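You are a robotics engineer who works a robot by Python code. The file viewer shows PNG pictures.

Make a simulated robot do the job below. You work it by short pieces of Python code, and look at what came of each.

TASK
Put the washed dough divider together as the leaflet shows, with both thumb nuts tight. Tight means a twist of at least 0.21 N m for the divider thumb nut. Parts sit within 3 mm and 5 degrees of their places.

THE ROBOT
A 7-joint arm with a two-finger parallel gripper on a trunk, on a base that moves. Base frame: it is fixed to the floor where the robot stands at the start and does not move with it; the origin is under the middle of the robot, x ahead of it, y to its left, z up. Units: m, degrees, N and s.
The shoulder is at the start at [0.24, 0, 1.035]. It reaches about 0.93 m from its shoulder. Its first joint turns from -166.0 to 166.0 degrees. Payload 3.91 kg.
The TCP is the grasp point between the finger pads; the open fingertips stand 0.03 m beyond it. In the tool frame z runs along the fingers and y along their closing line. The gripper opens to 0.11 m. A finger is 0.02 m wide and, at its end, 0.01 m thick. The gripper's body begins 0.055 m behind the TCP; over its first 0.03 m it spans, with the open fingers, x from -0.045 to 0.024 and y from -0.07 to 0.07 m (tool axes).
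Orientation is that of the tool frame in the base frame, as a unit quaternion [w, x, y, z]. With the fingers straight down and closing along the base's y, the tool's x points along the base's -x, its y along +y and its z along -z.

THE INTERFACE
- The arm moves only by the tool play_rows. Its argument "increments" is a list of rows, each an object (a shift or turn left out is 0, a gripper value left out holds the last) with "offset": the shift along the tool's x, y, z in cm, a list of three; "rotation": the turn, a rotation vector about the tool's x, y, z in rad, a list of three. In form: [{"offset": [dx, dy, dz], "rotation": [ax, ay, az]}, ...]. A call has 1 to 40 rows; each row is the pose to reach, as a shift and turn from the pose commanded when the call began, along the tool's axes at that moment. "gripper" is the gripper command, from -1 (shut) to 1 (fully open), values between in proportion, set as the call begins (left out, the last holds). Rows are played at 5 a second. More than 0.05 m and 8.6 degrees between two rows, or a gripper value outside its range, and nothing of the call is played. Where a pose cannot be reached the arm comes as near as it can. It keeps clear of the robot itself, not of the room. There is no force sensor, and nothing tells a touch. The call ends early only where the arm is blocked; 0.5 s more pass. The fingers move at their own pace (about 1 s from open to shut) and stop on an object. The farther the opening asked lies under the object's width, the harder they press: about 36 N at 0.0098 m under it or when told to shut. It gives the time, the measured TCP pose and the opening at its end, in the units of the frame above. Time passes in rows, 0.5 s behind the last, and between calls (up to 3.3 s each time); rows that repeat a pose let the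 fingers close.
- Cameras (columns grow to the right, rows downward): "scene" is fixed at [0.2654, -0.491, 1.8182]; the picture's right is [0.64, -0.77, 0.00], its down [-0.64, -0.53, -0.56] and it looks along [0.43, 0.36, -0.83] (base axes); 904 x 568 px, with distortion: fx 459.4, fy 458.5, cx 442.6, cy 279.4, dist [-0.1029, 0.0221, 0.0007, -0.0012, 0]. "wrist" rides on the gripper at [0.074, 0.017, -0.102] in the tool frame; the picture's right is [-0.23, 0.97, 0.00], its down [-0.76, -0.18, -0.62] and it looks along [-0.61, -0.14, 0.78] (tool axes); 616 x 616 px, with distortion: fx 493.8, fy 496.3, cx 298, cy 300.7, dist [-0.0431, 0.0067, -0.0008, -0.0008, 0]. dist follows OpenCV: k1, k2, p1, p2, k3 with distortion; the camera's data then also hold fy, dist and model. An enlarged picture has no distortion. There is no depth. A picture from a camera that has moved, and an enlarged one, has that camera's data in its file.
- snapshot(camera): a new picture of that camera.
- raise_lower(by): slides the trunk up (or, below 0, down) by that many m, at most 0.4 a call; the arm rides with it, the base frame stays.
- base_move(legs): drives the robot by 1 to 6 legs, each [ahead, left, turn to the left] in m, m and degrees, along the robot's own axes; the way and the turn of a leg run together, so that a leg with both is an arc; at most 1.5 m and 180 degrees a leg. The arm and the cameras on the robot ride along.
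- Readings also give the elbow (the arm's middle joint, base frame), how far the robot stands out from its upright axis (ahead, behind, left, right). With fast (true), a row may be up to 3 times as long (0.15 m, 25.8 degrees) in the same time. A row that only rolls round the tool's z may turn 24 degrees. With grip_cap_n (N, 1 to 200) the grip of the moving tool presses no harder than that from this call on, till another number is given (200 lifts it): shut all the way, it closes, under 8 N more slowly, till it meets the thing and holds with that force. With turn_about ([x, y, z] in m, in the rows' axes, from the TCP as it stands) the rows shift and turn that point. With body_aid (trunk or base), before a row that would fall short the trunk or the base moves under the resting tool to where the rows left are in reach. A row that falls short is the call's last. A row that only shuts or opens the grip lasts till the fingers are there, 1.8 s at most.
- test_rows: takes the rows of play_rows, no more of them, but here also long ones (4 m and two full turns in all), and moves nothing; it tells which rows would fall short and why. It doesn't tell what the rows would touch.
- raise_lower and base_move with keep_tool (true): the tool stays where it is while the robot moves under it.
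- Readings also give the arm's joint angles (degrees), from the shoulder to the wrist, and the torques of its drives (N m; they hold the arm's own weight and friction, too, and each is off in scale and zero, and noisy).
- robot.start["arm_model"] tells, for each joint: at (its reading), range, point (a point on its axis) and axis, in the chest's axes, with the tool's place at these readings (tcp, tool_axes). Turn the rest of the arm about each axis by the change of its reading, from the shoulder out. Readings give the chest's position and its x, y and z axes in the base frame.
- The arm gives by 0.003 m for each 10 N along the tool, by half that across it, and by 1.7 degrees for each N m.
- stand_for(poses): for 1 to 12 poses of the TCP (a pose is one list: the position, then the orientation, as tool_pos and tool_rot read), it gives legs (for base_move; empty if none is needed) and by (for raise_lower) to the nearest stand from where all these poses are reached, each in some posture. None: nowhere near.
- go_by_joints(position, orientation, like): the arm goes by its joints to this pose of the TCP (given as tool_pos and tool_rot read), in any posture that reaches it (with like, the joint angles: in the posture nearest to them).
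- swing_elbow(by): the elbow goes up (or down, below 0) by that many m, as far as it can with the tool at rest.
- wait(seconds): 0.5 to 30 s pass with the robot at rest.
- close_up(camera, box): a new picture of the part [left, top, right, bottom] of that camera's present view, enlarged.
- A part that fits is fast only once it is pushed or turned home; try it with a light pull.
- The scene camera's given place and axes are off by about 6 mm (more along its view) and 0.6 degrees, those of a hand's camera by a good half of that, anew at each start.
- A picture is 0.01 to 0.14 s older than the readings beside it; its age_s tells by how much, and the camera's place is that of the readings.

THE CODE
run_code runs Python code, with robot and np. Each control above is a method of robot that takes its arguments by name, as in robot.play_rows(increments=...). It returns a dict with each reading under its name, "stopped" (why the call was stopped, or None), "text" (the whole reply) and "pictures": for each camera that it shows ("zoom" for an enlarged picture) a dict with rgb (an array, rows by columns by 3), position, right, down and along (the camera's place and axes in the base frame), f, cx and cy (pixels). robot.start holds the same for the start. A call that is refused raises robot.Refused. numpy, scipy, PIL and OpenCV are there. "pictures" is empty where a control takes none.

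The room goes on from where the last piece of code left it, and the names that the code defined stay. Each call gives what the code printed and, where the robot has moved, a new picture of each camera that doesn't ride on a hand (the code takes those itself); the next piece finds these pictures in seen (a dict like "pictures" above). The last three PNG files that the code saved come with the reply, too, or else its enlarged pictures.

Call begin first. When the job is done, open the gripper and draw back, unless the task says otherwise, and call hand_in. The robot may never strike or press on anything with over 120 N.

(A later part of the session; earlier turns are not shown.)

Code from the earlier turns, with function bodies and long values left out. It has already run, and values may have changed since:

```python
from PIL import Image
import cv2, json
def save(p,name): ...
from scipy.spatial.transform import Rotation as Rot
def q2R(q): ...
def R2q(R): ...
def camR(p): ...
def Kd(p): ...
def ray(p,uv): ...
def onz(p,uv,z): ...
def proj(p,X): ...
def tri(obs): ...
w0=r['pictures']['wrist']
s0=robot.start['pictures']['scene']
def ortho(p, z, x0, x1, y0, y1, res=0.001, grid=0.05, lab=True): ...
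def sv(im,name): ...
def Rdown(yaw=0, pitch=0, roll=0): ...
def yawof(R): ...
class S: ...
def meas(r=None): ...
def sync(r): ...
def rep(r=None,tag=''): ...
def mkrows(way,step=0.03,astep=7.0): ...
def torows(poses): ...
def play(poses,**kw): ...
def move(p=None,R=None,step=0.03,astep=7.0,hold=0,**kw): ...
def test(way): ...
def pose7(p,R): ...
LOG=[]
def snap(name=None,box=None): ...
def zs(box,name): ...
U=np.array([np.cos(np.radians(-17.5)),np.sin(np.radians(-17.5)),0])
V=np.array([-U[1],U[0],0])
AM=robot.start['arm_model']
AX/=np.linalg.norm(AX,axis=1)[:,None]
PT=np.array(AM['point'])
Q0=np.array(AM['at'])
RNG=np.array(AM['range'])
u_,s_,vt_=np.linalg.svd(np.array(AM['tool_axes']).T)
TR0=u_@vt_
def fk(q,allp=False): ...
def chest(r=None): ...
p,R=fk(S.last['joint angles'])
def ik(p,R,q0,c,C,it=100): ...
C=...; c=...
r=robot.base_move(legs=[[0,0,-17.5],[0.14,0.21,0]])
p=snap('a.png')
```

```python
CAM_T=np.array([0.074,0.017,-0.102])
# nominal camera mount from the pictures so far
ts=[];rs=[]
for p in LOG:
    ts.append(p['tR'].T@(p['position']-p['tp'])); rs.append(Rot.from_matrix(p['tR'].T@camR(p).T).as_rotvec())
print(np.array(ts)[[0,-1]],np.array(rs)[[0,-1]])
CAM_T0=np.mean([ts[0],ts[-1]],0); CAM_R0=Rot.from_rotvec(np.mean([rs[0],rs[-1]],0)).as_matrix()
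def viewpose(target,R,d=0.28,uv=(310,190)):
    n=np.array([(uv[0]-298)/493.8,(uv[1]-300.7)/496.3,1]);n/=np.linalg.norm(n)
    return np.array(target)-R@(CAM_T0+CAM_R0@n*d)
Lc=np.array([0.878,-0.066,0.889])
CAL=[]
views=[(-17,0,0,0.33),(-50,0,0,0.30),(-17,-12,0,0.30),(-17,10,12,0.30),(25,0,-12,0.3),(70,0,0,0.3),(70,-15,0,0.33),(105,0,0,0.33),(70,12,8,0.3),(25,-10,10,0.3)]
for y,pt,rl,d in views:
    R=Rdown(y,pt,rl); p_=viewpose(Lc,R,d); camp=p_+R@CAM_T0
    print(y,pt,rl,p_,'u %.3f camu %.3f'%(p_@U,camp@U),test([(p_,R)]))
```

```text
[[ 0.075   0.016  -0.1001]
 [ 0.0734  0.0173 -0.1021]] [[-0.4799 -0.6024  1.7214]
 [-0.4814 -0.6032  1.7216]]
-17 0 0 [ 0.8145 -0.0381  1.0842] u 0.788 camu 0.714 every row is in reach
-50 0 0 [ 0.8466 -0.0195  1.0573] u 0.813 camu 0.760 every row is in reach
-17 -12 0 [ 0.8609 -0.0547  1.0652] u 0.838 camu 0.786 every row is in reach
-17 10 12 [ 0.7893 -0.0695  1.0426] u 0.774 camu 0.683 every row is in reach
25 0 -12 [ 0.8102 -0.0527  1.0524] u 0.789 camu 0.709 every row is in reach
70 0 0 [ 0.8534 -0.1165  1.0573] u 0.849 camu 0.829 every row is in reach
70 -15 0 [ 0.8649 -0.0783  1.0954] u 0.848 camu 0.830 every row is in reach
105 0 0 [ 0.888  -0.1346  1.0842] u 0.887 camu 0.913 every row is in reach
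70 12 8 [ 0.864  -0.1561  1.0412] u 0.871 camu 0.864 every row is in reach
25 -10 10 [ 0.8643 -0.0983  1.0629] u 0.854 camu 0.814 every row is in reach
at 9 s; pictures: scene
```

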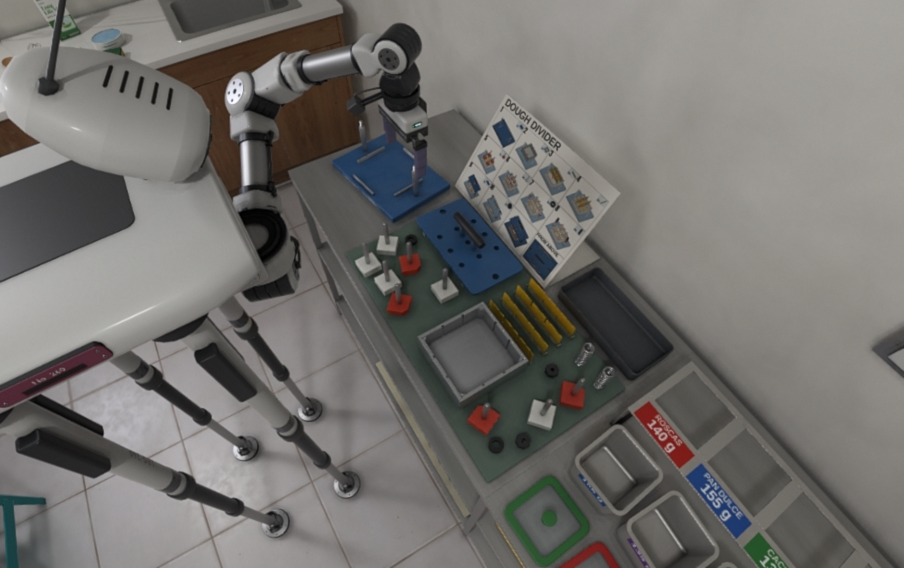

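```python
def wait(s=0.5):
    r=robot.wait(seconds=s); S.last=r; return r
for y,pt,rl,d in views:
    R=Rdown(y,pt,rl); p_=viewpose(Lc,R,d)
    move(p_,R); a=meas()[0]; wait(0.5); rep(); 
    f=snap(); z=snap(None,[120,0,500,380]); CAL.append((f,z))
    print('   settle',np.round((meas()[0]-a)*1000,1),'cam-tool',f['tR'].T@(f['position']-f['tp']),np.round(np.degrees(Rot.from_matrix(CAM_R0.T@f['tR'].T@camR(f).T).as_rotvec()),2), 'zoom same',np.abs(z['position']-f['position']).max())
sv(np.vstack([np.hstack([cv2.resize(c[0]['rgb'],(308,308)) for c in CAL[i:i+5]]) for i in (0,5)]),'a.png')
save(CAL[0][1],'b.png'); print({k:v for k,v in CAL[0][1].items() if k!='rgb'})
```

```text
t=11.3 pos [ 0.8134 -0.0388  1.0859] err_mm [-1.1 -0.7  1.7] rerr [ 0.  -0.   0.2] yaw -16.8 w 0.1103 q [-60.6, 107.6, 71.9, 114.6, 66.3, 98.3, 121.1] stopped None
   settle [0.  0.1 0.1] cam-tool [ 0.0743  0.0166 -0.1012] [ 0.14 -0.19  0.1 ] zoom same 0.0
 t=13.2 pos [ 0.8457 -0.0212  1.0575] err_mm [-0.9 -1.7  0.2] rerr [ 0.06 -0.15 -0.05] yaw -50.1 w 0.1103 q [-60.3, 100.5, 72.9, 111.9, 73.7, 101.6, 158.0] stopped None
   settle [-0.2 -0.2  0.2] cam-tool [ 0.0742  0.0188 -0.1023] [ 0.09 -0.17  0.03] zoom same 0.0
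 t=15.5 pos [ 0.8593 -0.0544  1.0656] err_mm [-1.6  0.3  0.4] rerr [ 0.03 -0.4   0.22] yaw -16.8 w 0.1103 q [-50.7, 106.3, 80.0, 98.2, 63.2, 104.5, 127.9] stopped None
   settle [ 0.1  0.2 -0.1] cam-tool [ 0.072   0.0173 -0.1028] [ 0.14 -0.28  0.07] zoom same 0.0
 t=17.3 pos [ 0.7888 -0.0694  1.0432] err_mm [-0.5  0.1  0.6] rerr [-0.05  0.1   0.41] yaw -14.5 w 0.1103 q [-54.5, 112.2, 77.7, 125.2, 78.0, 95.3, 106.3] stopped None
   settle [0.1 0.1 0. ] cam-tool [ 0.0731  0.0179 -0.102 ] [-0.16 -0.2   0.25] zoom same 0.0
 t=19.5 pos [ 0.8103 -0.0529  1.0519] err_mm [ 0.1 -0.2 -0.5] rerr [-0.09 -0.09 -0.25] yaw 24.7 w 0.1103 q [-66.0, 104.1, 73.0, 122.4, 71.3, 84.4, 78.4] stopped None
   settle [-0.1 -0.2 -0.2] cam-tool [ 0.0737  0.0165 -0.1024] [ 0.15 -0.11  0.09] zoom same 0.0
 t=21.8 pos [ 0.8528 -0.1157  1.057 ] err_mm [-0.6  0.8 -0.3] rerr [ 0.23 -0.12  0.21] yaw 70.2 w 0.1103 q [-46.9, 110.2, 82.0, 103.9, 68.6, 92.7, 33.8] stopped None
   settle [-0.3  0.4  0.2] cam-tool [ 0.0741  0.0161 -0.102 ] [ 0.04 -0.12  0.12] zoom same 0.0
 t=23.5 pos [ 0.8636 -0.0785  1.0965] err_mm [-1.3 -0.2  1.1] rerr [ 0.29 -0.2   0.15] yaw 70.1 w 0.1103 q [-56.3, 104.8, 73.5, 102.1, 61.9, 91.4, 41.4] stopped None
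   settle [-0.3  0.   0.1] cam-tool [ 0.074   0.0162 -0.1015] [ 0.02 -0.09 -0.05] zoom same 0.0
 t=25.7 pos [ 0.887  -0.1348  1.0839] err_mm [-1.  -0.2 -0.3] rerr [ 0.02 -0.16  0.27] yaw 105.3 w 0.1103 q [-41.8, 112.8, 83.8, 93.6, 66.9, 94.3, 3.8] stopped None
   settle [ 0.  -0.3 -0.1] cam-tool [ 0.0756  0.0185 -0.1026] [ 0.12 -0.19  0.21] zoom same 0.0
 t=27.7 pos [ 0.8642 -0.1556  1.0409] err_mm [ 0.2  0.5 -0.3] rerr [-0.2  -0.08  0.22] yaw 71.9 w 0.1103 q [-31.7, 109.7, 89.3, 91.4, 70.1, 104.4, 32.0] stopped None
   settle [-0.3  0.   0. ] cam-tool [ 0.0756  0.0168 -0.1023] [-0.04 -0.24  0.  ] zoom same 0.0
 t=30.3 pos [ 0.8627 -0.0983  1.064 ] err_mm [-1.6 -0.   1.1] rerr [ 0.09 -0.29  0.17] yaw 23.5 w 0.1103 q [-43.0, 106.9, 82.9, 92.7, 62.1, 105.1, 84.9] stopped None
   settle [-0.3  0.4  0.2] cam-tool [ 0.0738  0.016  -0.1021] [ 0.06 -0.17  0.02] zoom same 0.0
{'position': array([ 0.7471, -0.0014,  1.1871]), 'right': array([ 0.5001,  0.866 , -0.0006]), 'down': array([ 0.6779, -0.391 ,  0.6225]), 'along': array([ 0.5389, -0.3116, -0.7826]), 'f': 784.1, 'cx': 287.7, 'cy': 487.2, 'age_s': 0.05, 'tp': array([ 0.8134, -0.0388,  1.0859]), 'tR': array([[-0.9573,  0.289 ,  0.    ],
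       [ 0.289 ,  0.9573,  0.    ],
       [ 0.    ,  0.    , -1.    ]]), 'q': [-60.6, 107.6, 71.9, 114.6, 66.3, 98.3, 121.1], 'cmd': (array([ 0.8145, -0.0381,  1.0842]), array([[-0.9563,  0.2924, -0.    ],
       [ 0.2924,  0.9563, -0.    ],
       [ 0.    , -0.    , -1.    ]])), 'id': 12}
at 30 s; pictures: scene, a.png, b.png
```

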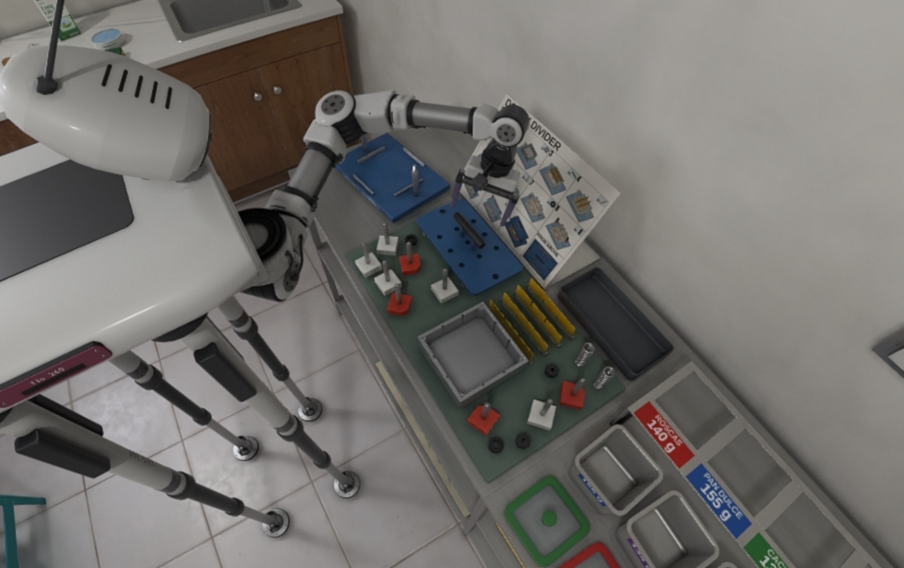

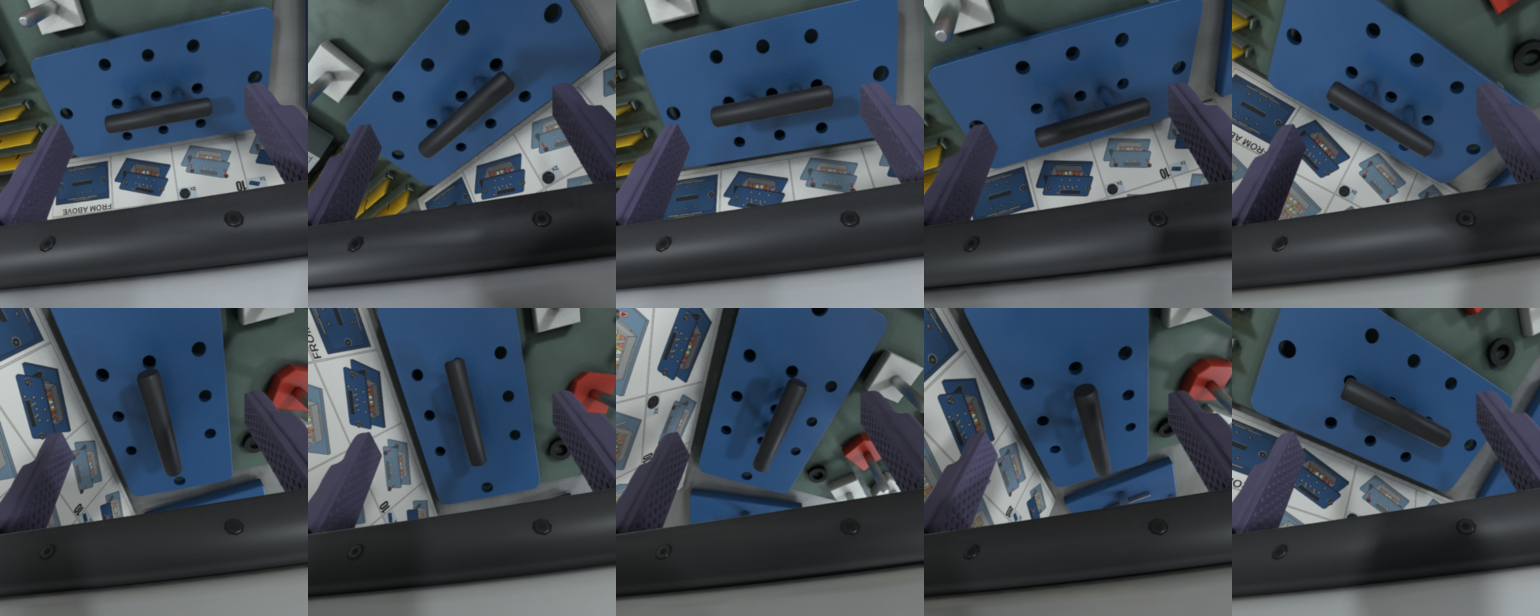

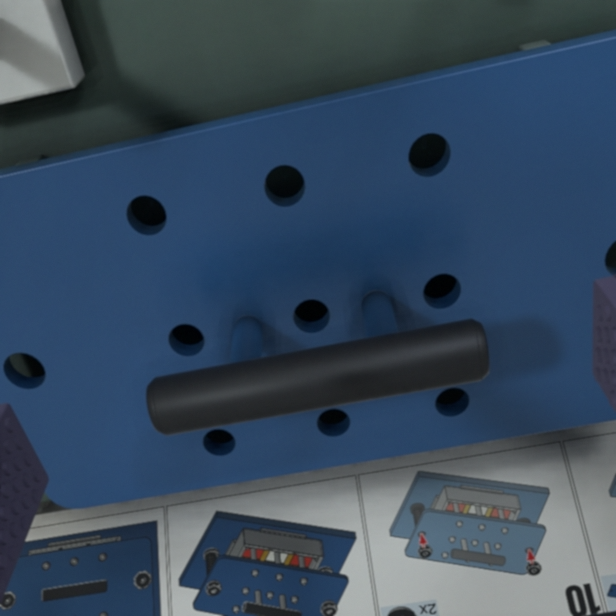

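```python
from scipy.optimize import least_squares
from scipy.ndimage import map_coordinates,gaussian_filter,gaussian_filter1d
z=CAL[0][1]
hp=[(146,215),(285,185),(429,154),(186,339),(311,315),(442,290),(219,441),(333,422),(452,401),(24,370)]
H=onz(z,hp,0.889); print(H); print(np.linalg.norm(np.diff(H[:3],axis=0),axis=1),np.linalg.norm(H[3]-H[0]),np.linalg.norm(H[9]-H[4]))
H=np.vstack([H,2*H[4]-H[9]])
def samp(p,X,ch=None):
    uv=proj(p,X.reshape(-1,3)); im=p['rgb'].astype(float)
    g=im.mean(2) if ch is None else (im[...,ch] if np.isscalar(ch) else im@np.array(ch,float))
    v=map_coordinates(g,[uv[:,1],uv[:,0]],order=1,cval=np.nan)
    return v.reshape(X.shape[:-1])
def fitcirc(P):
    A=np.c_[2*P,np.ones(len(P))];s=np.linalg.lstsq(A,(P**2).sum(1),rcond=None)[0]
    return s[:2],np.sqrt(s[2]+s[:2]@s[:2])
def holefit(p,c,r0):
    c=np.array(c,float)
    # coarse: ring template search
    th=np.linspace(0,2*np.pi,48,endpoint=False);D=np.c_[np.cos(th),np.sin(th),0*th]
    g=np.arange(-0.006,0.0061,0.0005);G=np.array([[a,b,0] for a in g for b in g])
    I=samp(p,c+G[:,None]+D*(r0-0.001),2);O=samp(p,c+G[:,None]+D*(r0+0.001),2)
    sc=np.sqrt(np.clip(O-I,0,None)).mean(1)
    if np.isnan(sc).all(): return None
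    c=c+G[np.nanargmax(sc)]
    for it in range(2):
        rr=np.arange(r0-0.0014,r0+0.0022,0.00005)
        v=samp(p,c+D[:,None]*rr[None,:,None],2)
        if np.isnan(v).any(): return None
        d=gaussian_filter1d(v,5,axis=1,order=1,mode='nearest');k=d.argmax(1)
        P=c[:2]+D[:,:2]*rr[k][:,None];ok=np.ones(48,bool)
        for j in range(4):
            cc,r=fitcirc(P[ok]);e=np.linalg.norm(P-cc,axis=1)-r;ok=np.abs(e)<max(0.0002,2*np.median(np.abs(e)))
        c[:2]=cc
    col=[samp(p,c+D*(r+0.0015),k) for k in range(3)]
    blue=np.mean((col[2]>col[0]*1.9)&(col[2]>30))
    return c,r,np.std(e),blue
OBS=[]
for i,(f,z) in enumerate(CAL):
    o={}
    for j,h in enumerate(H):
        r0=0.0065 if j<9 else 0.0075
        for p in (z,f):
            res=holefit(p,h,r0)
            if res and res[2]<0.00025 and res[3]>0.95:
                o[j]=(p,proj(p,res[0]),res); break
    OBS.append(o); print(i,[(j,'z' if v[0] is z else 'f',round(v[2][1]*1000,2)) for j,v in o.items()], np.round(np.mean([v[2][0]-H[j] for j,v in o.items()],0)*1000,1))
```

```text
[[ 0.8107 -0.1006  0.889 ]
 [ 0.8275 -0.0492  0.889 ]
 [ 0.8441  0.0016  0.889 ]
 [ 0.8616 -0.1173  0.889 ]
 [ 0.8784 -0.0663  0.889 ]
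 [ 0.8952 -0.015   0.889 ]
 [ 0.9127 -0.134   0.889 ]
 [ 0.9298 -0.0833  0.889 ]
 [ 0.9464 -0.0319  0.889 ]
 [ 0.8388 -0.1868  0.889 ]]
[0.0541 0.0534] 0.0535749383980156 0.1268464307477137
0 [(0, 'z', np.float64(7.46)), (1, 'z', np.float64(7.48)), (2, 'z', np.float64(7.5)), (3, 'z', np.float64(7.44)), (4, 'z', np.float64(7.45)), (5, 'z', np.float64(7.45)), (9, 'f', np.float64(8.69))] [ 0.3 -0.2  0. ]
1 [(0, 'z', np.float64(7.46)), (1, 'z', np.float64(7.48)), (2, 'z', np.float64(7.5)), (5, 'z', np.float64(7.47)), (6, 'z', np.float64(7.41)), (7, 'z', np.float64(7.43)), (8, 'z', np.float64(7.46)), (9, 'z', np.float64(8.88)), (10, 'f', np.float64(8.83))] [-0.6 -3.1  0. ]
2 [(0, 'z', np.float64(7.45)), (1, 'z', np.float64(7.43)), (2, 'z', np.float64(7.48)), (6, 'z', np.float64(7.41)), (7, 'z', np.float64(7.42)), (8, 'z', np.float64(7.42)), (9, 'f', np.float64(8.69)), (10, 'f', np.float64(8.77))] [0.2 0.8 0. ]
3 [(0, 'z', np.float64(7.56)), (1, 'z', np.float64(7.57)), (2, 'z', np.float64(7.57)), (3, 'z', np.float64(7.54)), (5, 'z', np.float64(7.54)), (10, 'f', np.float64(8.81))] [3.7 1.1 0. ]
4 [(0, 'z', np.float64(7.5)), (1, 'z', np.float64(7.5)), (2, 'z', np.float64(7.51)), (3, 'z', np.float64(7.47)), (4, 'z', np.float64(7.48)), (5, 'z', np.float64(7.47)), (9, 'f', np.float64(8.76)), (10, 'z', np.float64(8.88))] [1.3 4.1 0. ]
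5 [(1, 'z', np.float64(7.48)), (2, 'z', np.float64(7.34)), (6, 'f', np.float64(7.16)), (7, 'f', np.float64(7.19)), (8, 'z', np.float64(7.26)), (10, 'z', np.float64(8.58))] [-3.1  8.9  0. ]
6 [(0, 'z', np.float64(7.37)), (1, 'z', np.float64(7.42)), (2, 'z', np.float64(7.41)), (6, 'z', np.float64(7.39)), (7, 'z', np.float64(7.38)), (8, 'z', np.float64(7.37)), (10, 'z', np.float64(8.81))] [-3.4  7.6  0. ]
7 [(0, 'z', np.float64(7.47)), (1, 'z', np.float64(7.44)), (2, 'z', np.float64(7.41)), (6, 'z', np.float64(7.46)), (7, 'z', np.float64(7.4)), (8, 'z', np.float64(7.38)), (10, 'z', np.float64(8.74))] [-8.3  7.2  0. ]
8 [(0, 'z', np.float64(7.46)), (1, 'z', np.float64(7.39)), (2, 'z', np.float64(7.24)), (6, 'f', np.float64(7.35)), (7, 'f', np.float64(7.14)), (8, 'f', np.float64(7.06))] [-2.3  9.1  0. ]
9 [(0, 'z', np.float64(7.42)), (1, 'z', np.float64(7.47)), (2, 'z', np.float64(7.45)), (6, 'z', np.float64(7.45)), (7, 'z', np.float64(7.43)), (8, 'z', np.float64(7.42)), (9, 'f', np.float64(8.74)), (10, 'z', np.float64(8.85))] [-0.8  4.1  0. ]
at 30 s; pictures: none, as the robot has not moved
```

```python
OBS2=[]
for i,(f,z) in enumerate(CAL):
    o={};off=np.mean([v[2][0]-H[j] for j,v in OBS[i].items()],0)
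    for j,h in enumerate(H):
        r0=0.0074 if j<9 else 0.0087
        for p in (z,f):
            res=holefit(p,h+off,r0)
            if res and res[2]<0.0002 and res[3]>0.95:
                o[j]=(p,proj(p,res[0]),res); break
    OBS2.append(o)
def nrm(p,uv):
    v=camR(p)@ray(p,uv); return v[:2]/v[2]
def lidpts(x):
    a,b=x[4],x[5]
    L=np.array([[i*a,j*a,0] for i in(-1,0,1) for j in(-1,0,1)]+[[0,-b,0],[0,b,0]])
    return L@Rot.from_euler('z',x[3]).as_matrix().T+x[:3]
CHS=chest()
def toolpose(p,src):
    if src=='cam':
        R=camR(p).T@CAM_RN.T; return p['position']-R@CAM_T,R
    if src=='tool': return p['tp'],p['tR']
    if src=='cmd': return p['cmd']
    if src=='fk':
        a,b=fk(p['q']); return CHS[0]+CHS[1]@a,CHS[1]@b
CAM_RN=Rot.from_matrix([p['tR'].T@camR(p).T for p in LOG]).mean().as_matrix()
print(CAM_RN.T)
def solve(src,sp=0.0006,sr=0.002,verbose=True):
    n=len(CAL)
    def res(x):
        X=lidpts(x[:6]);ct=CAM_T+x[6:9];cR=CAM_RN@Rot.from_rotvec(x[9:12]).as_matrix();out=[]
        for i,o in enumerate(OBS2):
            tp,tR=toolpose(CAL[i][0],src);d=x[12+6*i:18+6*i]
            tp=tp+d[:3];tR=Rot.from_rotvec(d[3:]).as_matrix()@tR
            for j,(p,uv,_) in o.items():
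                c=(tR@cR).T@(X[j]-tp-tR@ct); out+=list((c[:2]/c[2]-N_[i][j])/0.0003)
            out+=list(d[:3]/sp)+list(d[3:]/sr)
        out+=list(x[6:9]/0.004)+list(x[9:12]/0.007)
        return np.array(out)
    x0=np.r_[0.878,-0.066,0.889,np.radians(-18),0.0535,0.127,np.zeros(6+6*n)]
    s=least_squares(res,x0,x_scale=0.001);x=s.x;cov=np.linalg.inv(s.jac.T@s.jac);sd=np.sqrt(np.diag(cov))
    D=x[12:].reshape(-1,6)
    print(src,'cost %.1f'%(2*s.cost),len(s.fun)-len(x),'lid',x[:3],np.degrees(x[3]).round(2),x[4:6]*1000,'\n  ct mm',x[6:9]*1000,'+-',sd[6:9]*1000,'cr deg',np.degrees(x[9:12]),'+-',np.degrees(sd[9:12]),'\n  pose dev mm',D[:,:3].std(0)*1000,'deg',np.degrees(D[:,3:].std(0)))
    return x
N_=[{j:nrm(p,uv) for j,(p,uv,_) in o.items()} for o in OBS2]
XS={s:solve(s) for s in ['cam','tool','cmd','fk']}
```

```text
[[-0.227   0.9739  0.0002]
 [-0.7612 -0.1774 -0.6238]
 [-0.6074 -0.1418  0.7816]]
cam cost 48.8 142 lid [ 0.8733 -0.0644  0.8924] -18.24 [ 53.2538 125.6326] 
  ct mm [ 4.1657 -1.0164 -1.0888] +- [1.3995 0.6361 2.7006] cr deg [0.236  0.0342 0.087 ] +- [0.0502 0.1349 0.1694] 
  pose dev mm [0.5535 0.5366 0.2995] deg [0.0407 0.0417 0.0532]
tool cost 53.3 142 lid [ 0.8724 -0.0636  0.8938] -18.12 [ 53.292  125.7208] 
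  ct mm [ 4.7574 -0.3222 -2.7414] +- [1.3997 0.6372 2.7008] cr deg [0.237  0.0397 0.0247] +- [0.0502 0.1351 0.1696] 
  pose dev mm [0.4279 0.4996 0.5234] deg [0.0286 0.0526 0.0747]
cmd cost 56.8 142 lid [ 0.8733 -0.0636  0.8923] -18.13 [ 52.6903 124.2957] 
  ct mm [ 3.0131 -1.0025  1.6592] +- [1.4021 0.6295 2.6986] cr deg [ 0.1759  0.1266 -0.0906] +- [0.0502 0.1344 0.169 ] 
  pose dev mm [0.2755 0.2078 0.3239] deg [0.0968 0.0512 0.1322]
fk cost 46.5 142 lid [ 0.8727 -0.0648  0.8949] -18.21 [ 52.6182 124.1315] 
  ct mm [ 2.6776 -0.9576  1.9759] +- [1.3982 0.6314 2.7019] cr deg [0.2636 0.0306 0.0527] +- [0.0502 0.1351 0.1696] 
  pose dev mm [0.1557 0.1181 0.7571] deg [0.0402 0.0337 0.0557]
at 30 s; pictures: none, as the robot has not moved
```

```python
pl=LOG[0]
print('leaflet top right',tri([(pl,(150,399)),(s0,(620,193))]))
print('leaflet bottom right',tri([(pl,(50,97)),(s0,(545,283))]))
X=tri([(pl,(150,399)),(s0,(620,193))])[0]; print(X@U,X@V)
Lc=np.array([0.873,-0.064,0.892])
views2=[(-17,0,0,0.22,(310,200)),(-17,0,0,0.45,(310,200)),(-17,0,0,0.40,(200,110)),(-17,0,0,0.40,(420,100)),(-17,25,0,0.33,(310,190)),(-17,-25,0,0.33,(310,190)),(70,0,0,0.22,(310,190)),(70,0,0,0.45,(310,190)),(120,0,0,0.45,(310,190)),(160,0,0,0.45,(310,150)),(160,-20,0,0.40,(310,190)),(205,-10,0,0.43,(310,170)),(240,0,0,0.40,(310,190))]
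for y,pt,rl,d,uv in views2:
    R=Rdown(y,pt,rl); p_=viewpose(Lc,R,d,uv); camp=p_+R@CAM_T0
    q,e=ik(p_,R,[-50,105,80,100,70,95,110-y],*chest())
    print(y,pt,rl,p_,'u %.3f camu %.3f camz %.3f'%(p_@U,camp@U,camp[2]),np.round(q),round(e,4))
```

```text
leaflet top right (array([ 1.0417, -0.3373,  1.1266]), [array([-5.5, -4.2]), array([ 0. , -3.4])])
leaflet bottom right (array([ 0.9042, -0.2876,  0.8734]), [array([1.1, 1.1]), array([-0.2,  0.4])])
1.0949555954413561 -0.00843424551673863
-17 0 0 [ 0.8494 -0.0561  0.9866] u 0.827 camu 0.753 camz 1.088 [-56. 101.  84. 113.  78.  91. 122.] 0.0
-17 0 0 [ 0.7557 -0.0085  1.1911] u 0.723 camu 0.649 camz 1.292 [-67. 113.  56. 114.  53. 107. 120.] 0.0
-17 0 0 [0.8723 0.0207 1.1658] u 0.826 camu 0.751 camz 1.267 [-63. 112.  68.  98.  64. 107. 137.] 0.0
-17 0 0 [ 0.7977 -0.1235  1.1644] u 0.798 camu 0.724 camz 1.266 [-46. 113.  67. 103.  62. 105. 114.] 0.0
-17 25 0 [ 0.7368 -0.0139  1.0398] u 0.707 camu 0.597 camz 1.100 [-76. 101.  66. 147.  88.  86. 105.] 0.005
-17 -25 0 [ 0.8946 -0.0622  1.098 ] u 0.872 camu 0.847 camz 1.221 [-41. 111.  89.  77.  53. 115. 137.] 0.0
70 0 0 [ 0.8659 -0.084   0.9885] u 0.851 camu 0.831 camz 1.090 [-51. 102.  86. 108.  77.  90.  35.] 0.0
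70 0 0 [ 0.8156 -0.1717  1.195 ] u 0.830 camu 0.810 camz 1.296 [-36. 116.  70.  92.  62. 107.  28.] 0.0
120 0 0 [ 0.9186 -0.1772  1.195 ] u 0.929 camu 0.973 camz 1.296 [-28. 116.  79.  69.  68. 108.  -5.] 0.0
160 0 0 [ 0.9547 -0.1047  1.2087] u 0.942 camu 1.015 camz 1.310 [-35. 117.  79.  66.  68. 110. -35.] 0.0
160 -20 0 [ 0.8731 -0.0782  1.1685] u 0.856 camu 0.891 camz 1.289 [-56. 110.  64. 108.  79.  95. -55.] 0.0
205 -10 0 [ 0.9195 -0.0559  1.1965] u 0.894 camu 0.946 camz 1.309 [-49. 117.  72.  88.  73. 106. -86.] 0.0
240 0 0 [0.9341 0.0153 1.1501] u 0.886 camu 0.919 camz 1.251 [ -57.  114.   77.   87.   66.  103. -112.] 0.0
at 30 s; pictures: none, as the robot has not moved
```

```python
def snap(name=None,box=None):
    if box is None: p=robot.snapshot(camera='wrist')['pictures']['wrist']
    else: p=robot.close_up(camera='wrist',box=[int(b) for b in box])['pictures']['zoom']
    p['tp'],p['tR']=meas(); p['q']=S.last['joint angles']; p['cmd']=(S.p.copy(),S.R.copy()); p['chest']=chest()
    LOG.append(p); p['id']=len(LOG)-1
    if name: save(p,name)
    return p
views2[4]=(-17,20,0,0.29,(310,190))
for y,pt,rl,d,uv in views2:
    R=Rdown(y,pt,rl); p_=viewpose(Lc,R,d,uv)
    move(p_,R); wait(0.5); rep(); print('   ',S.last['chest position'])
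    f=snap(); h=min(190,int(58/d)); 
    l=int(np.clip(uv[0]-h,0,616-2*h));t=int(np.clip(uv[1]-h,0,616-2*h))
    z=snap(None,[l,t,l+2*h,t+2*h]); CAL.append((f,z))
move([0.85,-0.05,1.17],Rdown(120)); rep()
sv(np.vstack([np.hstack([cv2.resize(c[0]['rgb'],(308,308)) for c in CAL[i:i+5]]) for i in (10,15,18)]),'a.png')
```

```text
t=32.6 pos [ 0.8483 -0.0573  0.988 ] err_mm [-1.1 -1.2  1.4] rerr [ 0.06 -0.36 -0.14] yaw -17.1 w 0.1103 q [-55.8, 97.2, 81.6, 113.4, 80.5, 94.8, 121.4] stopped None
    [0.3294, 0.1161, 1.1069]
 t=35.1 pos [ 0.7547 -0.0087  1.1908] err_mm [-1.  -0.2 -0.3] rerr [ 0.29 -0.39 -0.02] yaw -17.0 w 0.1103 q [-65.1, 110.9, 54.7, 114.6, 54.7, 110.1, 117.2] stopped None
    [0.3295, 0.1161, 1.1066]
 t=37.1 pos [0.8711 0.0202 1.1658] err_mm [-1.2 -0.5 -0. ] rerr [ 0.1  -0.13 -0.02] yaw -17.0 w 0.1103 q [-62.3, 109.8, 66.2, 98.6, 65.8, 108.9, 135.4] stopped None
    [0.3301, 0.1166, 1.1046]
 t=39.2 pos [ 0.796  -0.1241  1.1638] err_mm [-1.7 -0.6 -0.6] rerr [-0.02 -0.11 -0.02] yaw -17.0 w 0.1103 q [-46.8, 116.2, 68.8, 103.2, 59.1, 102.4, 115.1] stopped None
    [0.3301, 0.1166, 1.1046]
 t=41.3 pos [ 0.7749 -0.0288  1.0249] err_mm [-1.2  0.3  0.8] rerr [-0.03 -0.02 -0.05] yaw -17.1 w 0.1103 q [-71.6, 103.9, 72.7, 138.9, 86.7, 83.7, 109.3] stopped None
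    [0.3301, 0.1166, 1.1051]
 t=43.6 pos [ 0.8932 -0.0624  1.099 ] err_mm [-1.4 -0.2  1. ] rerr [-0.22 -0.35  0.32] yaw -16.7 w 0.1103 q [-40.8, 110.5, 87.4, 77.9, 53.5, 115.2, 136.2] stopped None
    [0.3298, 0.117, 1.1058]
 t=47.0 pos [ 0.8646 -0.084   0.9895] err_mm [-1.3 -0.   1. ] rerr [ 0.1  -0.35  0.05] yaw 70.0 w 0.1103 q [-51.4, 108.7, 90.3, 108.3, 72.6, 83.8, 36.8] stopped None
    [0.3294, 0.1161, 1.1068]
 t=49.6 pos [ 0.8149 -0.1711  1.1948] err_mm [-0.7  0.6 -0.2] rerr [ 0.1  -0.35  0.05] yaw 70.0 w 0.1103 q [-37.0, 118.5, 71.4, 91.8, 60.1, 105.4, 29.1] stopped None
    [0.3294, 0.1161, 1.1063]
 t=52.1 pos [ 0.9171 -0.1762  1.1956] err_mm [-1.5  1.   0.6] rerr [ 0.16  0.04 -0.1 ] yaw 119.9 w 0.1103 q [-28.5, 119.4, 82.6, 69.1, 64.2, 106.4, -3.4] stopped None
    [0.3297, 0.1163, 1.1051]
 t=54.2 pos [ 0.9524 -0.1055  1.2078] err_mm [-2.3 -0.8 -0.9] rerr [ 0.09 -0.13 -0.15] yaw 159.9 w 0.1103 q [-35.2, 120.2, 82.6, 66.0, 64.4, 107.9, -33.9] stopped None
    [0.3303, 0.1157, 1.1035]
 t=56.0 pos [ 0.8718 -0.0775  1.1682] err_mm [-1.3  0.7 -0.3] rerr [-0.15 -0.2   0.11] yaw 160.1 w 0.1103 q [-57.6, 112.5, 65.6, 108.3, 76.9, 92.6, -54.2] stopped None
    [0.3299, 0.1169, 1.1053]
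 t=58.3 pos [ 0.9172 -0.0569  1.1968] err_mm [-2.3 -1.   0.3] rerr [-0.03 -0.35  0.04] yaw -155.0 w 0.1103 q [-49.0, 118.2, 73.1, 87.6, 72.1, 105.5, -86.4] stopped None
    [0.3298, 0.1167, 1.1038]
 t=60.4 pos [0.9324 0.0142 1.15  ] err_mm [-1.7 -1.1 -0.1] rerr [ 0.17 -0.3   0.  ] yaw -120.0 w 0.1103 q [-57.3, 113.7, 76.3, 87.3, 66.6, 103.5, -112.8] stopped None
    [0.3298, 0.1167, 1.1042]
 t=64.3 pos [ 0.8488 -0.0508  1.1705] err_mm [-1.2 -0.8  0.5] rerr [ 0.26 -0.02 -0.1 ] yaw 119.9 w 0.1103 q [-53.3, 110.2, 65.6, 99.1, 64.9, 109.2, -11.6] stopped None
at 64 s; pictures: scene, a.png
```

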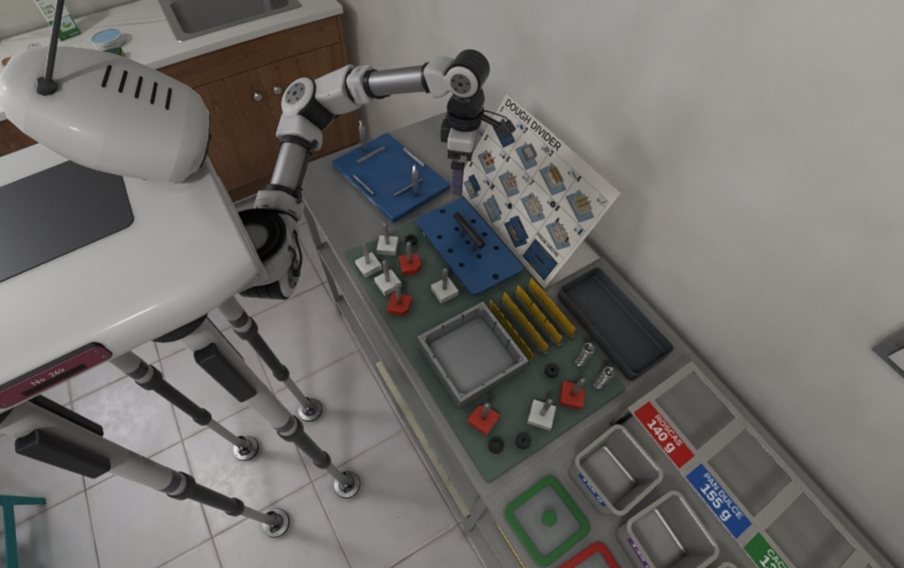

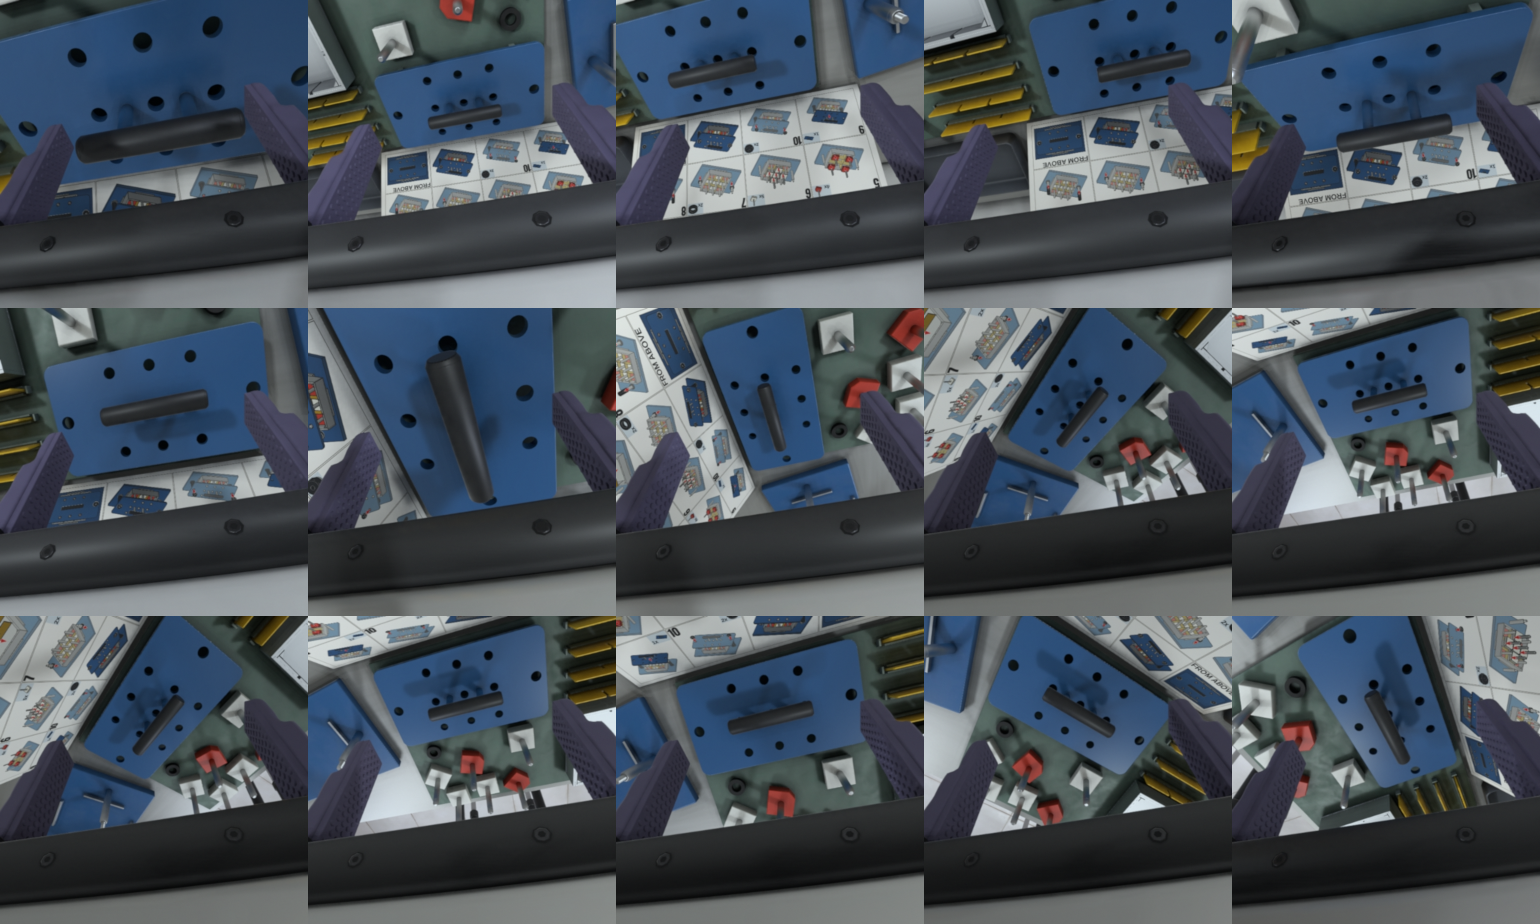

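```python
def corr(p,src,x):
    tp,tR=toolpose(p,src);q=dict(p);cR=tR@CAM_RN@Rot.from_rotvec(x[9:12]).as_matrix()
    q['position']=tp+tR@(CAM_T+x[6:9]);q['right'],q['down'],q['along']=cR.T;return q
CHS=(np.array([0.3298,0.1166,1.1052]),Rot.from_euler('z',-17.25,degrees=True).as_matrix())
x=XS['cmd'];Hs=lidpts(x[:6]);OBS2=[]
for i,(f,z) in enumerate(CAL):
    o={}
    for j,h in enumerate(Hs):
        r0=0.0073 if j<9 else 0.0086
        for p in (z,f):
            pc=corr(p,'cmd',x)
            try: res=holefit(pc,h,r0)
            except Exception as e: res=None
            if res and res[2]<0.00015 and res[3]>0.9 and abs(res[1]-r0)<0.0003:
                o[j]=(p,proj(pc,res[0]),res); break
    OBS2.append(o); print(i,list(o),np.round(np.mean([v[2][0]-Hs[j] for j,v in o.items()],0)*1000,1) if o else None)
N_=[{j:nrm(p,uv) for j,(p,uv,_) in o.items()} for o in OBS2]
XS={s:solve(s) for s in ['cam','tool','cmd','fk']}
```

```text
0 [0, 1, 2, 3, 4, 5, 9] [1.  0.2 0. ]
1 [0, 1, 2, 5, 6, 7, 8, 9, 10] [ 0.1 -0.2  0. ]
2 [0, 1, 2, 6, 7, 8, 9, 10] [-0.7  0.2  0. ]
3 [0, 1, 2, 3, 5, 10] [-0.4 -0.5  0. ]
4 [0, 1, 2, 3, 4, 5, 9, 10] [0.1 0.4 0. ]
5 [0, 1, 2, 6, 7, 8, 10] [-0.4 -0.9  0. ]
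6 [0, 1, 2, 6, 7, 8, 10] [-0.2 -0.5  0. ]
7 [0, 1, 2, 3, 6, 7, 8, 10] [-0.   0.6  0. ]
8 [0, 1, 2, 3, 6, 7, 8] [0.2 1.1 0. ]
9 [0, 1, 2, 6, 7, 8, 9, 10] [-0.3 -0.6  0. ]
10 [0, 1, 2, 3, 4, 5, 9] [-0.7 -0.7  0. ]
11 [0, 1, 2, 3, 4, 5] [-0.5 -0.4  0. ]
12 [0, 1, 2, 6, 7, 8, 9, 10] [ 1.1 -1.   0. ]
13 [0, 1, 2, 6, 7, 9, 10] [0.6 0.  0. ]
14 [0, 1, 2, 3, 4, 5] [0.3 0.  0. ]
15 [0, 1, 2, 6, 7, 8, 9] [-0.1 -0.1  0. ]
16 [0, 1, 2, 6, 7, 8] [-0.2 -0.3  0. ]
17 [0, 1, 2, 3, 6, 7, 8, 10] [-1.2  0.2  0. ]
18 [0, 1, 2, 3, 6, 7, 8, 9, 10] [-0.3 -1.8  0. ]
19 [0, 1, 2, 3, 4, 5, 6, 7, 8] [-1.6 -1.   0. ]
20 [0, 1, 2, 6, 7, 8, 9, 10] [-0.3 -0.6  0. ]
21 [1, 2, 6, 7, 8, 10] [-2.1 -1.2  0. ]
22 [5, 6, 7, 8, 9, 10] [-0.5 -1.5  0. ]
cam cost 137.9 330 lid [ 0.8733 -0.0644  0.8924] -18.16 [ 53.0109 125.0763] 
  ct mm [ 3.6981 -1.0917  0.3575] +- [0.3509 0.389  0.9151] cr deg [0.2202 0.0387 0.0186] +- [0.035  0.0855 0.1121] 
  pose dev mm [0.4601 0.498  0.5107] deg [0.049  0.0455 0.0529]
tool cost 142.7 330 lid [ 0.8724 -0.064   0.8936] -18.22 [ 52.8081 124.6076] 
  ct mm [ 3.5278 -0.5718 -0.0278] +- [0.3502 0.388  0.9136] cr deg [ 0.2621 -0.0325  0.0955] +- [0.0351 0.0856 0.1122] 
  pose dev mm [0.4338 0.5343 0.503 ] deg [0.0599 0.0524 0.0621]
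cmd cost 174.4 330 lid [ 0.8732 -0.0639  0.8925] -18.14 [ 53.0869 125.2617] 
  ct mm [ 4.118  -0.8389 -0.7443] +- [0.3512 0.3887 0.9121] cr deg [ 0.1987  0.0639 -0.0219] +- [0.0351 0.0852 0.112 ] 
  pose dev mm [0.389  0.3497 0.423 ] deg [0.0786 0.0695 0.1308]
fk cost 130.4 330 lid [ 0.8728 -0.0646  0.8925] -18.26 [ 53.1182 125.3385] 
  ct mm [ 3.9327 -0.6617 -0.2589] +- [0.3508 0.3897 0.9159] cr deg [0.2731 0.0053 0.0677] +- [0.035  0.0855 0.1121] 
  pose dev mm [0.1588 0.2529 0.7086] deg [0.0582 0.0381 0.0565]
at 64 s; pictures: none, as the robot has not moved
```

```python
BIAS={}
for s in ['cam','tool','fk']:
    dp=np.array([toolpose(c[0],s)[0]-c[0]['cmd'][0] for c in CAL]);dr=np.array([Rot.from_matrix(toolpose(c[0],s)[1]@c[0]['cmd'][1].T).as_rotvec() for c in CAL])
    BIAS[s]=(dp.mean(0),dr.mean(0));print(s,dp.mean(0)*1000,dp.std(0)*1000,np.degrees(dr.mean(0)),np.degrees(dr.std(0)))
dz=np.array([[toolpose(c[0],'fk')[0][2]-c[0]['cmd'][0][2],c[0]['chest'][0][2]-CHS[0][2],toolpose(c[0],'cam')[0][2]-c[0]['cmd'][0][2],c[0]['tp'][2]-c[0]['cmd'][0][2]] for c in CAL[10:]]);print((dz*1000).round(1).T)
_tp0=toolpose
def toolpose(p,src='fus'):
    if src not in('fus','free','load'): return _tp0(p,src)
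    P={s:_tp0(p,s) for s in ['cam','tool','fk','cmd'] if s!='cam' or 'position' in p}
    pos={s:P[s][0]-(BIAS[s][0] if s in BIAS else 0) for s in P}
    if 'chest' in p: pos['fk']=pos['fk']+[0,0,p['chest'][0][2]-CHS[0][2]]
    wxy=dict(fk=.55,cmd=.2,cam=.125,tool=.125);wz=dict(fk=.2,cmd=.4,cam=.2,tool=.2);wr=dict(fk=.4,cmd=.0,cam=.3,tool=.3)
    if src=='load': wxy['cmd']=0;wz['cmd']=0
    av=lambda w,d: sum(w[s]*d[s] for s in d)/sum(w[s] for s in d)
    t=av(wxy,pos);t[2]=av(wz,pos)[2]
    R0=P['tool'][1];rv={s:Rot.from_matrix(P[s][1]@R0.T).as_rotvec() for s in P}
    return t,Rot.from_rotvec(av(wr,rv)).as_matrix()@R0
XF=solve('fus',0.0003,0.001)
Hs=lidpts(XF[:6])
for i,(f,z) in enumerate(CAL):
    e=[onz(corr(p,'fus',XF),uv,XF[2])-Hs[j] for j,(p,uv,_) in OBS2[i].items()]
    print(i,np.round(np.mean(e,0)[:2]*1000,2),end='; ')
```

```text
cam [-0.4305 -0.4949  0.59  ] [0.7694 0.6786 0.7939] [ 0.0567 -0.1765  0.0287] [0.1319 0.148  0.1348]
tool [-1.1743 -0.189   0.272 ] [0.605  0.682  0.6973] [ 0.0432 -0.191   0.07  ] [0.1327 0.1443 0.1615]
fk [-0.9282 -0.8206  0.7961] [0.4533 0.5279 0.8868] [ 0.0539 -0.206  -0.015 ] [0.1042 0.1606 0.1358]
[[-0.  -0.8  0.5  1.4  1.5  1.5 -0.2 -0.5  1.4  1.4 -0.3  1.8  1.1]
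 [ 1.7  1.4 -0.6 -0.6 -0.1  0.6  1.6  1.1 -0.1 -1.7  0.1 -1.4 -1. ]
 [ 1.5 -0.4  0.2  1.6  2.8  1.4  0.4  0.5 -0.3  1.4 -0.7  0.2  0.8]
 [ 1.4 -0.3 -0.  -0.6  0.8  1.   1.  -0.2  0.6 -0.9 -0.3  0.3 -0.1]]
fus cost 126.1 330 lid [ 0.8738 -0.0638  0.8919] -18.28 [ 52.9751 124.991 ] 
  ct mm [ 3.5497 -0.6311  0.4306] +- [0.2181 0.2589 0.5023] cr deg [ 0.2553 -0.033   0.1057] +- [0.0253 0.0571 0.0767] 
  pose dev mm [0.1131 0.189  0.2073] deg [0.0276 0.0177 0.036 ]
0 [ 0.17 -0.01]; 1 [-0.2   0.08]; 2 [-0.02  0.3 ]; 3 [-0.05  0.07]; 4 [ 0.1  -0.21]; 5 [-0.26  0.06]; 6 [0.28 0.1 ]; 7 [-0.01 -0.16]; 8 [ 0.2  -0.06]; 9 [-0.07 -0.33]; 10 [-0.08 -0.17]; 11 [0.46 0.67]; 12 [ 0.34 -0.28]; 13 [ 0.13 -0.07]; 14 [-0.37  0.67]; 15 [-0.18 -0.69]; 16 [-0.04 -0.18]; 17 [0.28 0.28]; 18 [-0.01 -0.34]; 19 [-0.26 -0.22]; 20 [0.18 0.15]; 21 [-0.05 -0.12]; 22 [ 0.06 -0.16];
at 64 s; pictures: none, as the robot has not moved
```

```python
CT=CAM_T+XF[6:9];CR=CAM_RN@Rot.from_rotvec(XF[9:12]).as_matrix()
def look(name=None,box=None,src='fus'):
    p=snap(None,box);q=corr(p,src,XF);q['T']=toolpose(p,src);q['raw']=p
    if name: Image.fromarray(p['rgb'][::-1,::-1]).save(name)
    return q
def lookat(X,half=100,name=None,src='fus'):
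    c=CR.T@(S.R.T@(np.array(X)-S.p)-CT);uv=np.array([298+493.8*c[0]/c[2],300.7+496.3*c[1]/c[2]])
    l=int(np.clip(uv[0]-half,0,616-2*half));t=int(np.clip(uv[1]-half,0,616-2*half))
    return look(name,[l,t,l+2*half,t+2*half],src)
def viewpose(target,R,d=0.28,uv=(310,190)):
    n=np.array([(uv[0]-298)/493.8,(uv[1]-300.7)/496.3,1]);n/=np.linalg.norm(n)
    return np.array(target)-R@(CT+CR@n*d)
def chk(p,R):
    q,e=ik(p,R,S.last['joint angles'],*chest()); return np.round(q),round(e,4)
Bc=np.array([0.94,0.29,0.88])
for y in (80,170,260,0,-10):
    R=Rdown(y);p_=viewpose(Bc,R,0.40,(310,170));print(y,p_,chk(p_,R))
R=Rdown(80);move(viewpose(Bc,R,0.42,(310,170)),R);wait();rep();B1=look('a.png')
R=Rdown(170);move(viewpose(Bc,R,0.38,(310,150)),R);wait();rep();B2=look('b.png')
```

```text
80 [0.9153 0.2127 1.1449] (array([-81., 113.,  76.,  89.,  67., 103.,  68.]), np.float64(0.0))
170 [1.0173 0.2653 1.1449] (array([-65., 112.,  86.,  58.,  73., 105.,  -3.]), np.float64(0.0))
260 [0.9647 0.3673 1.1449] (array([-78., 113.,  85.,  62.,  72., 105., -84.]), np.float64(0.0))
0 [0.8596 0.3009 1.1449] (array([-94., 109.,  70.,  94.,  69., 107., 156.]), np.float64(0.0))
-10 [0.8627 0.3147 1.1449] (array([-94., 107.,  70.,  92.,  71., 108., 168.]), np.float64(0.0))
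 t=67.1 pos [0.9103 0.205  1.1631] err_mm [-2.3 -0.2 -0.1] rerr [-0.03 -0.32  0.18] yaw 80.2 w 0.1103 q [-78.5, 109.0, 69.3, 88.8, 70.4, 109.7, 65.5] stopped None
 t=70.5 pos [0.9967 0.2734 1.1327] err_mm [-1.   0.3  0.7] rerr [ 0.1  -0.12  0.02] yaw 170.0 w 0.1103 q [-70.4, 112.1, 84.8, 65.2, 71.6, 103.4, -5.2] stopped None
at 71 s; pictures: scene, a.png, b.png
```

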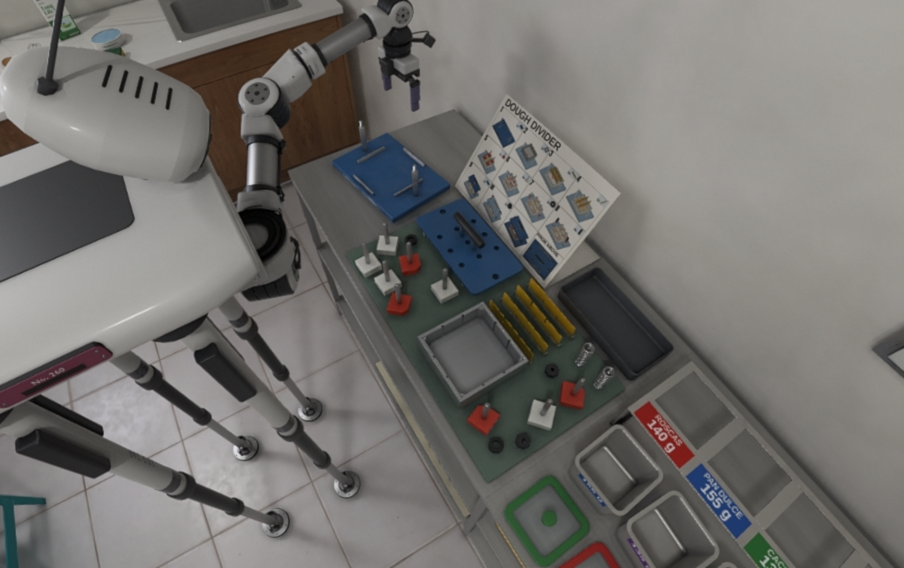

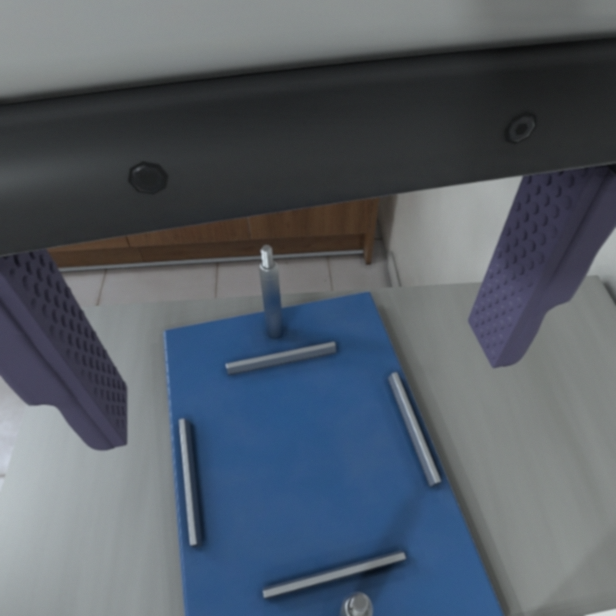

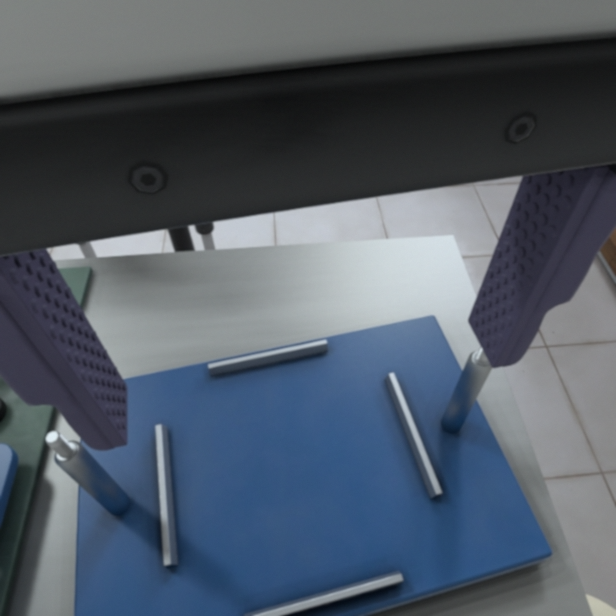

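```python
def flip(q):
    q=dict(q);h,w=q['rgb'].shape[:2];q['rgb']=np.ascontiguousarray(q['rgb'][::-1,::-1]);q['cx']=w-1-q['cx'];q['cy']=h-1-q['cy']
    q['right']=-q['right'];q['down']=-q['down']
    if 'dist' in q: q['dist']=np.array(q['dist'])*[1,1,-1,-1,1]
    return q
def look(name=None,box=None,src='fus'):
    p=snap(None,box);q=flip(corr(p,src,XF));q['T']=toolpose(p,src)
    if name: save(q,name)
    return q
B1=flip(B1);B2=flip(B2)
print(tri([(B1,(165,331)),(B2,(434,316))]))
print(tri([(B1,(370,293)),(B2,(551,553))]))
print('post far',tri([(B1,(266,248)),(B2,(483,352))]))
print('post near',tri([(B1,(359,601)),(B2,(53,437))]))
print('rail',tri([(B1,(226,366)),(B2,(391,374))]),tri([(B1,(335,345)),(B2,(437,494))]))
z=lookat([0.93,0.165,0.95],70,'a.png')
z=lookat([0.965,0.33,0.88],120,'b.png')
sv(np.hstack([ortho(B,0.877,0.80,1.1,0.08,0.5,0.0005) for B in (B1,B2)]),'c.png')
```

```text
(array([0.8594, 0.4501, 0.8807]), [array([-0.4, -0.5]), array([-0.4,  0.6])])
(array([1.0635, 0.4155, 0.8821]), [array([-0.9, -0.9]), array([-1.1,  1.7])])
post far (array([0.958 , 0.4022, 0.9916]), [array([2.7, 3.6]), array([ 3.1, -5. ])])
post near (array([0.917 , 0.1584, 0.9935]), [array([-0.1, -0.1]), array([-0.1,  0.1])])
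rail (array([0.9023, 0.3814, 0.8905]), [array([-0. , -0.1]), array([-0. ,  0.1])]) (array([1.0007, 0.3636, 0.8922]), [array([-0.4, -0.4]), array([-0.4,  0.7])])
at 71 s; pictures: a.png, b.png, c.png
```

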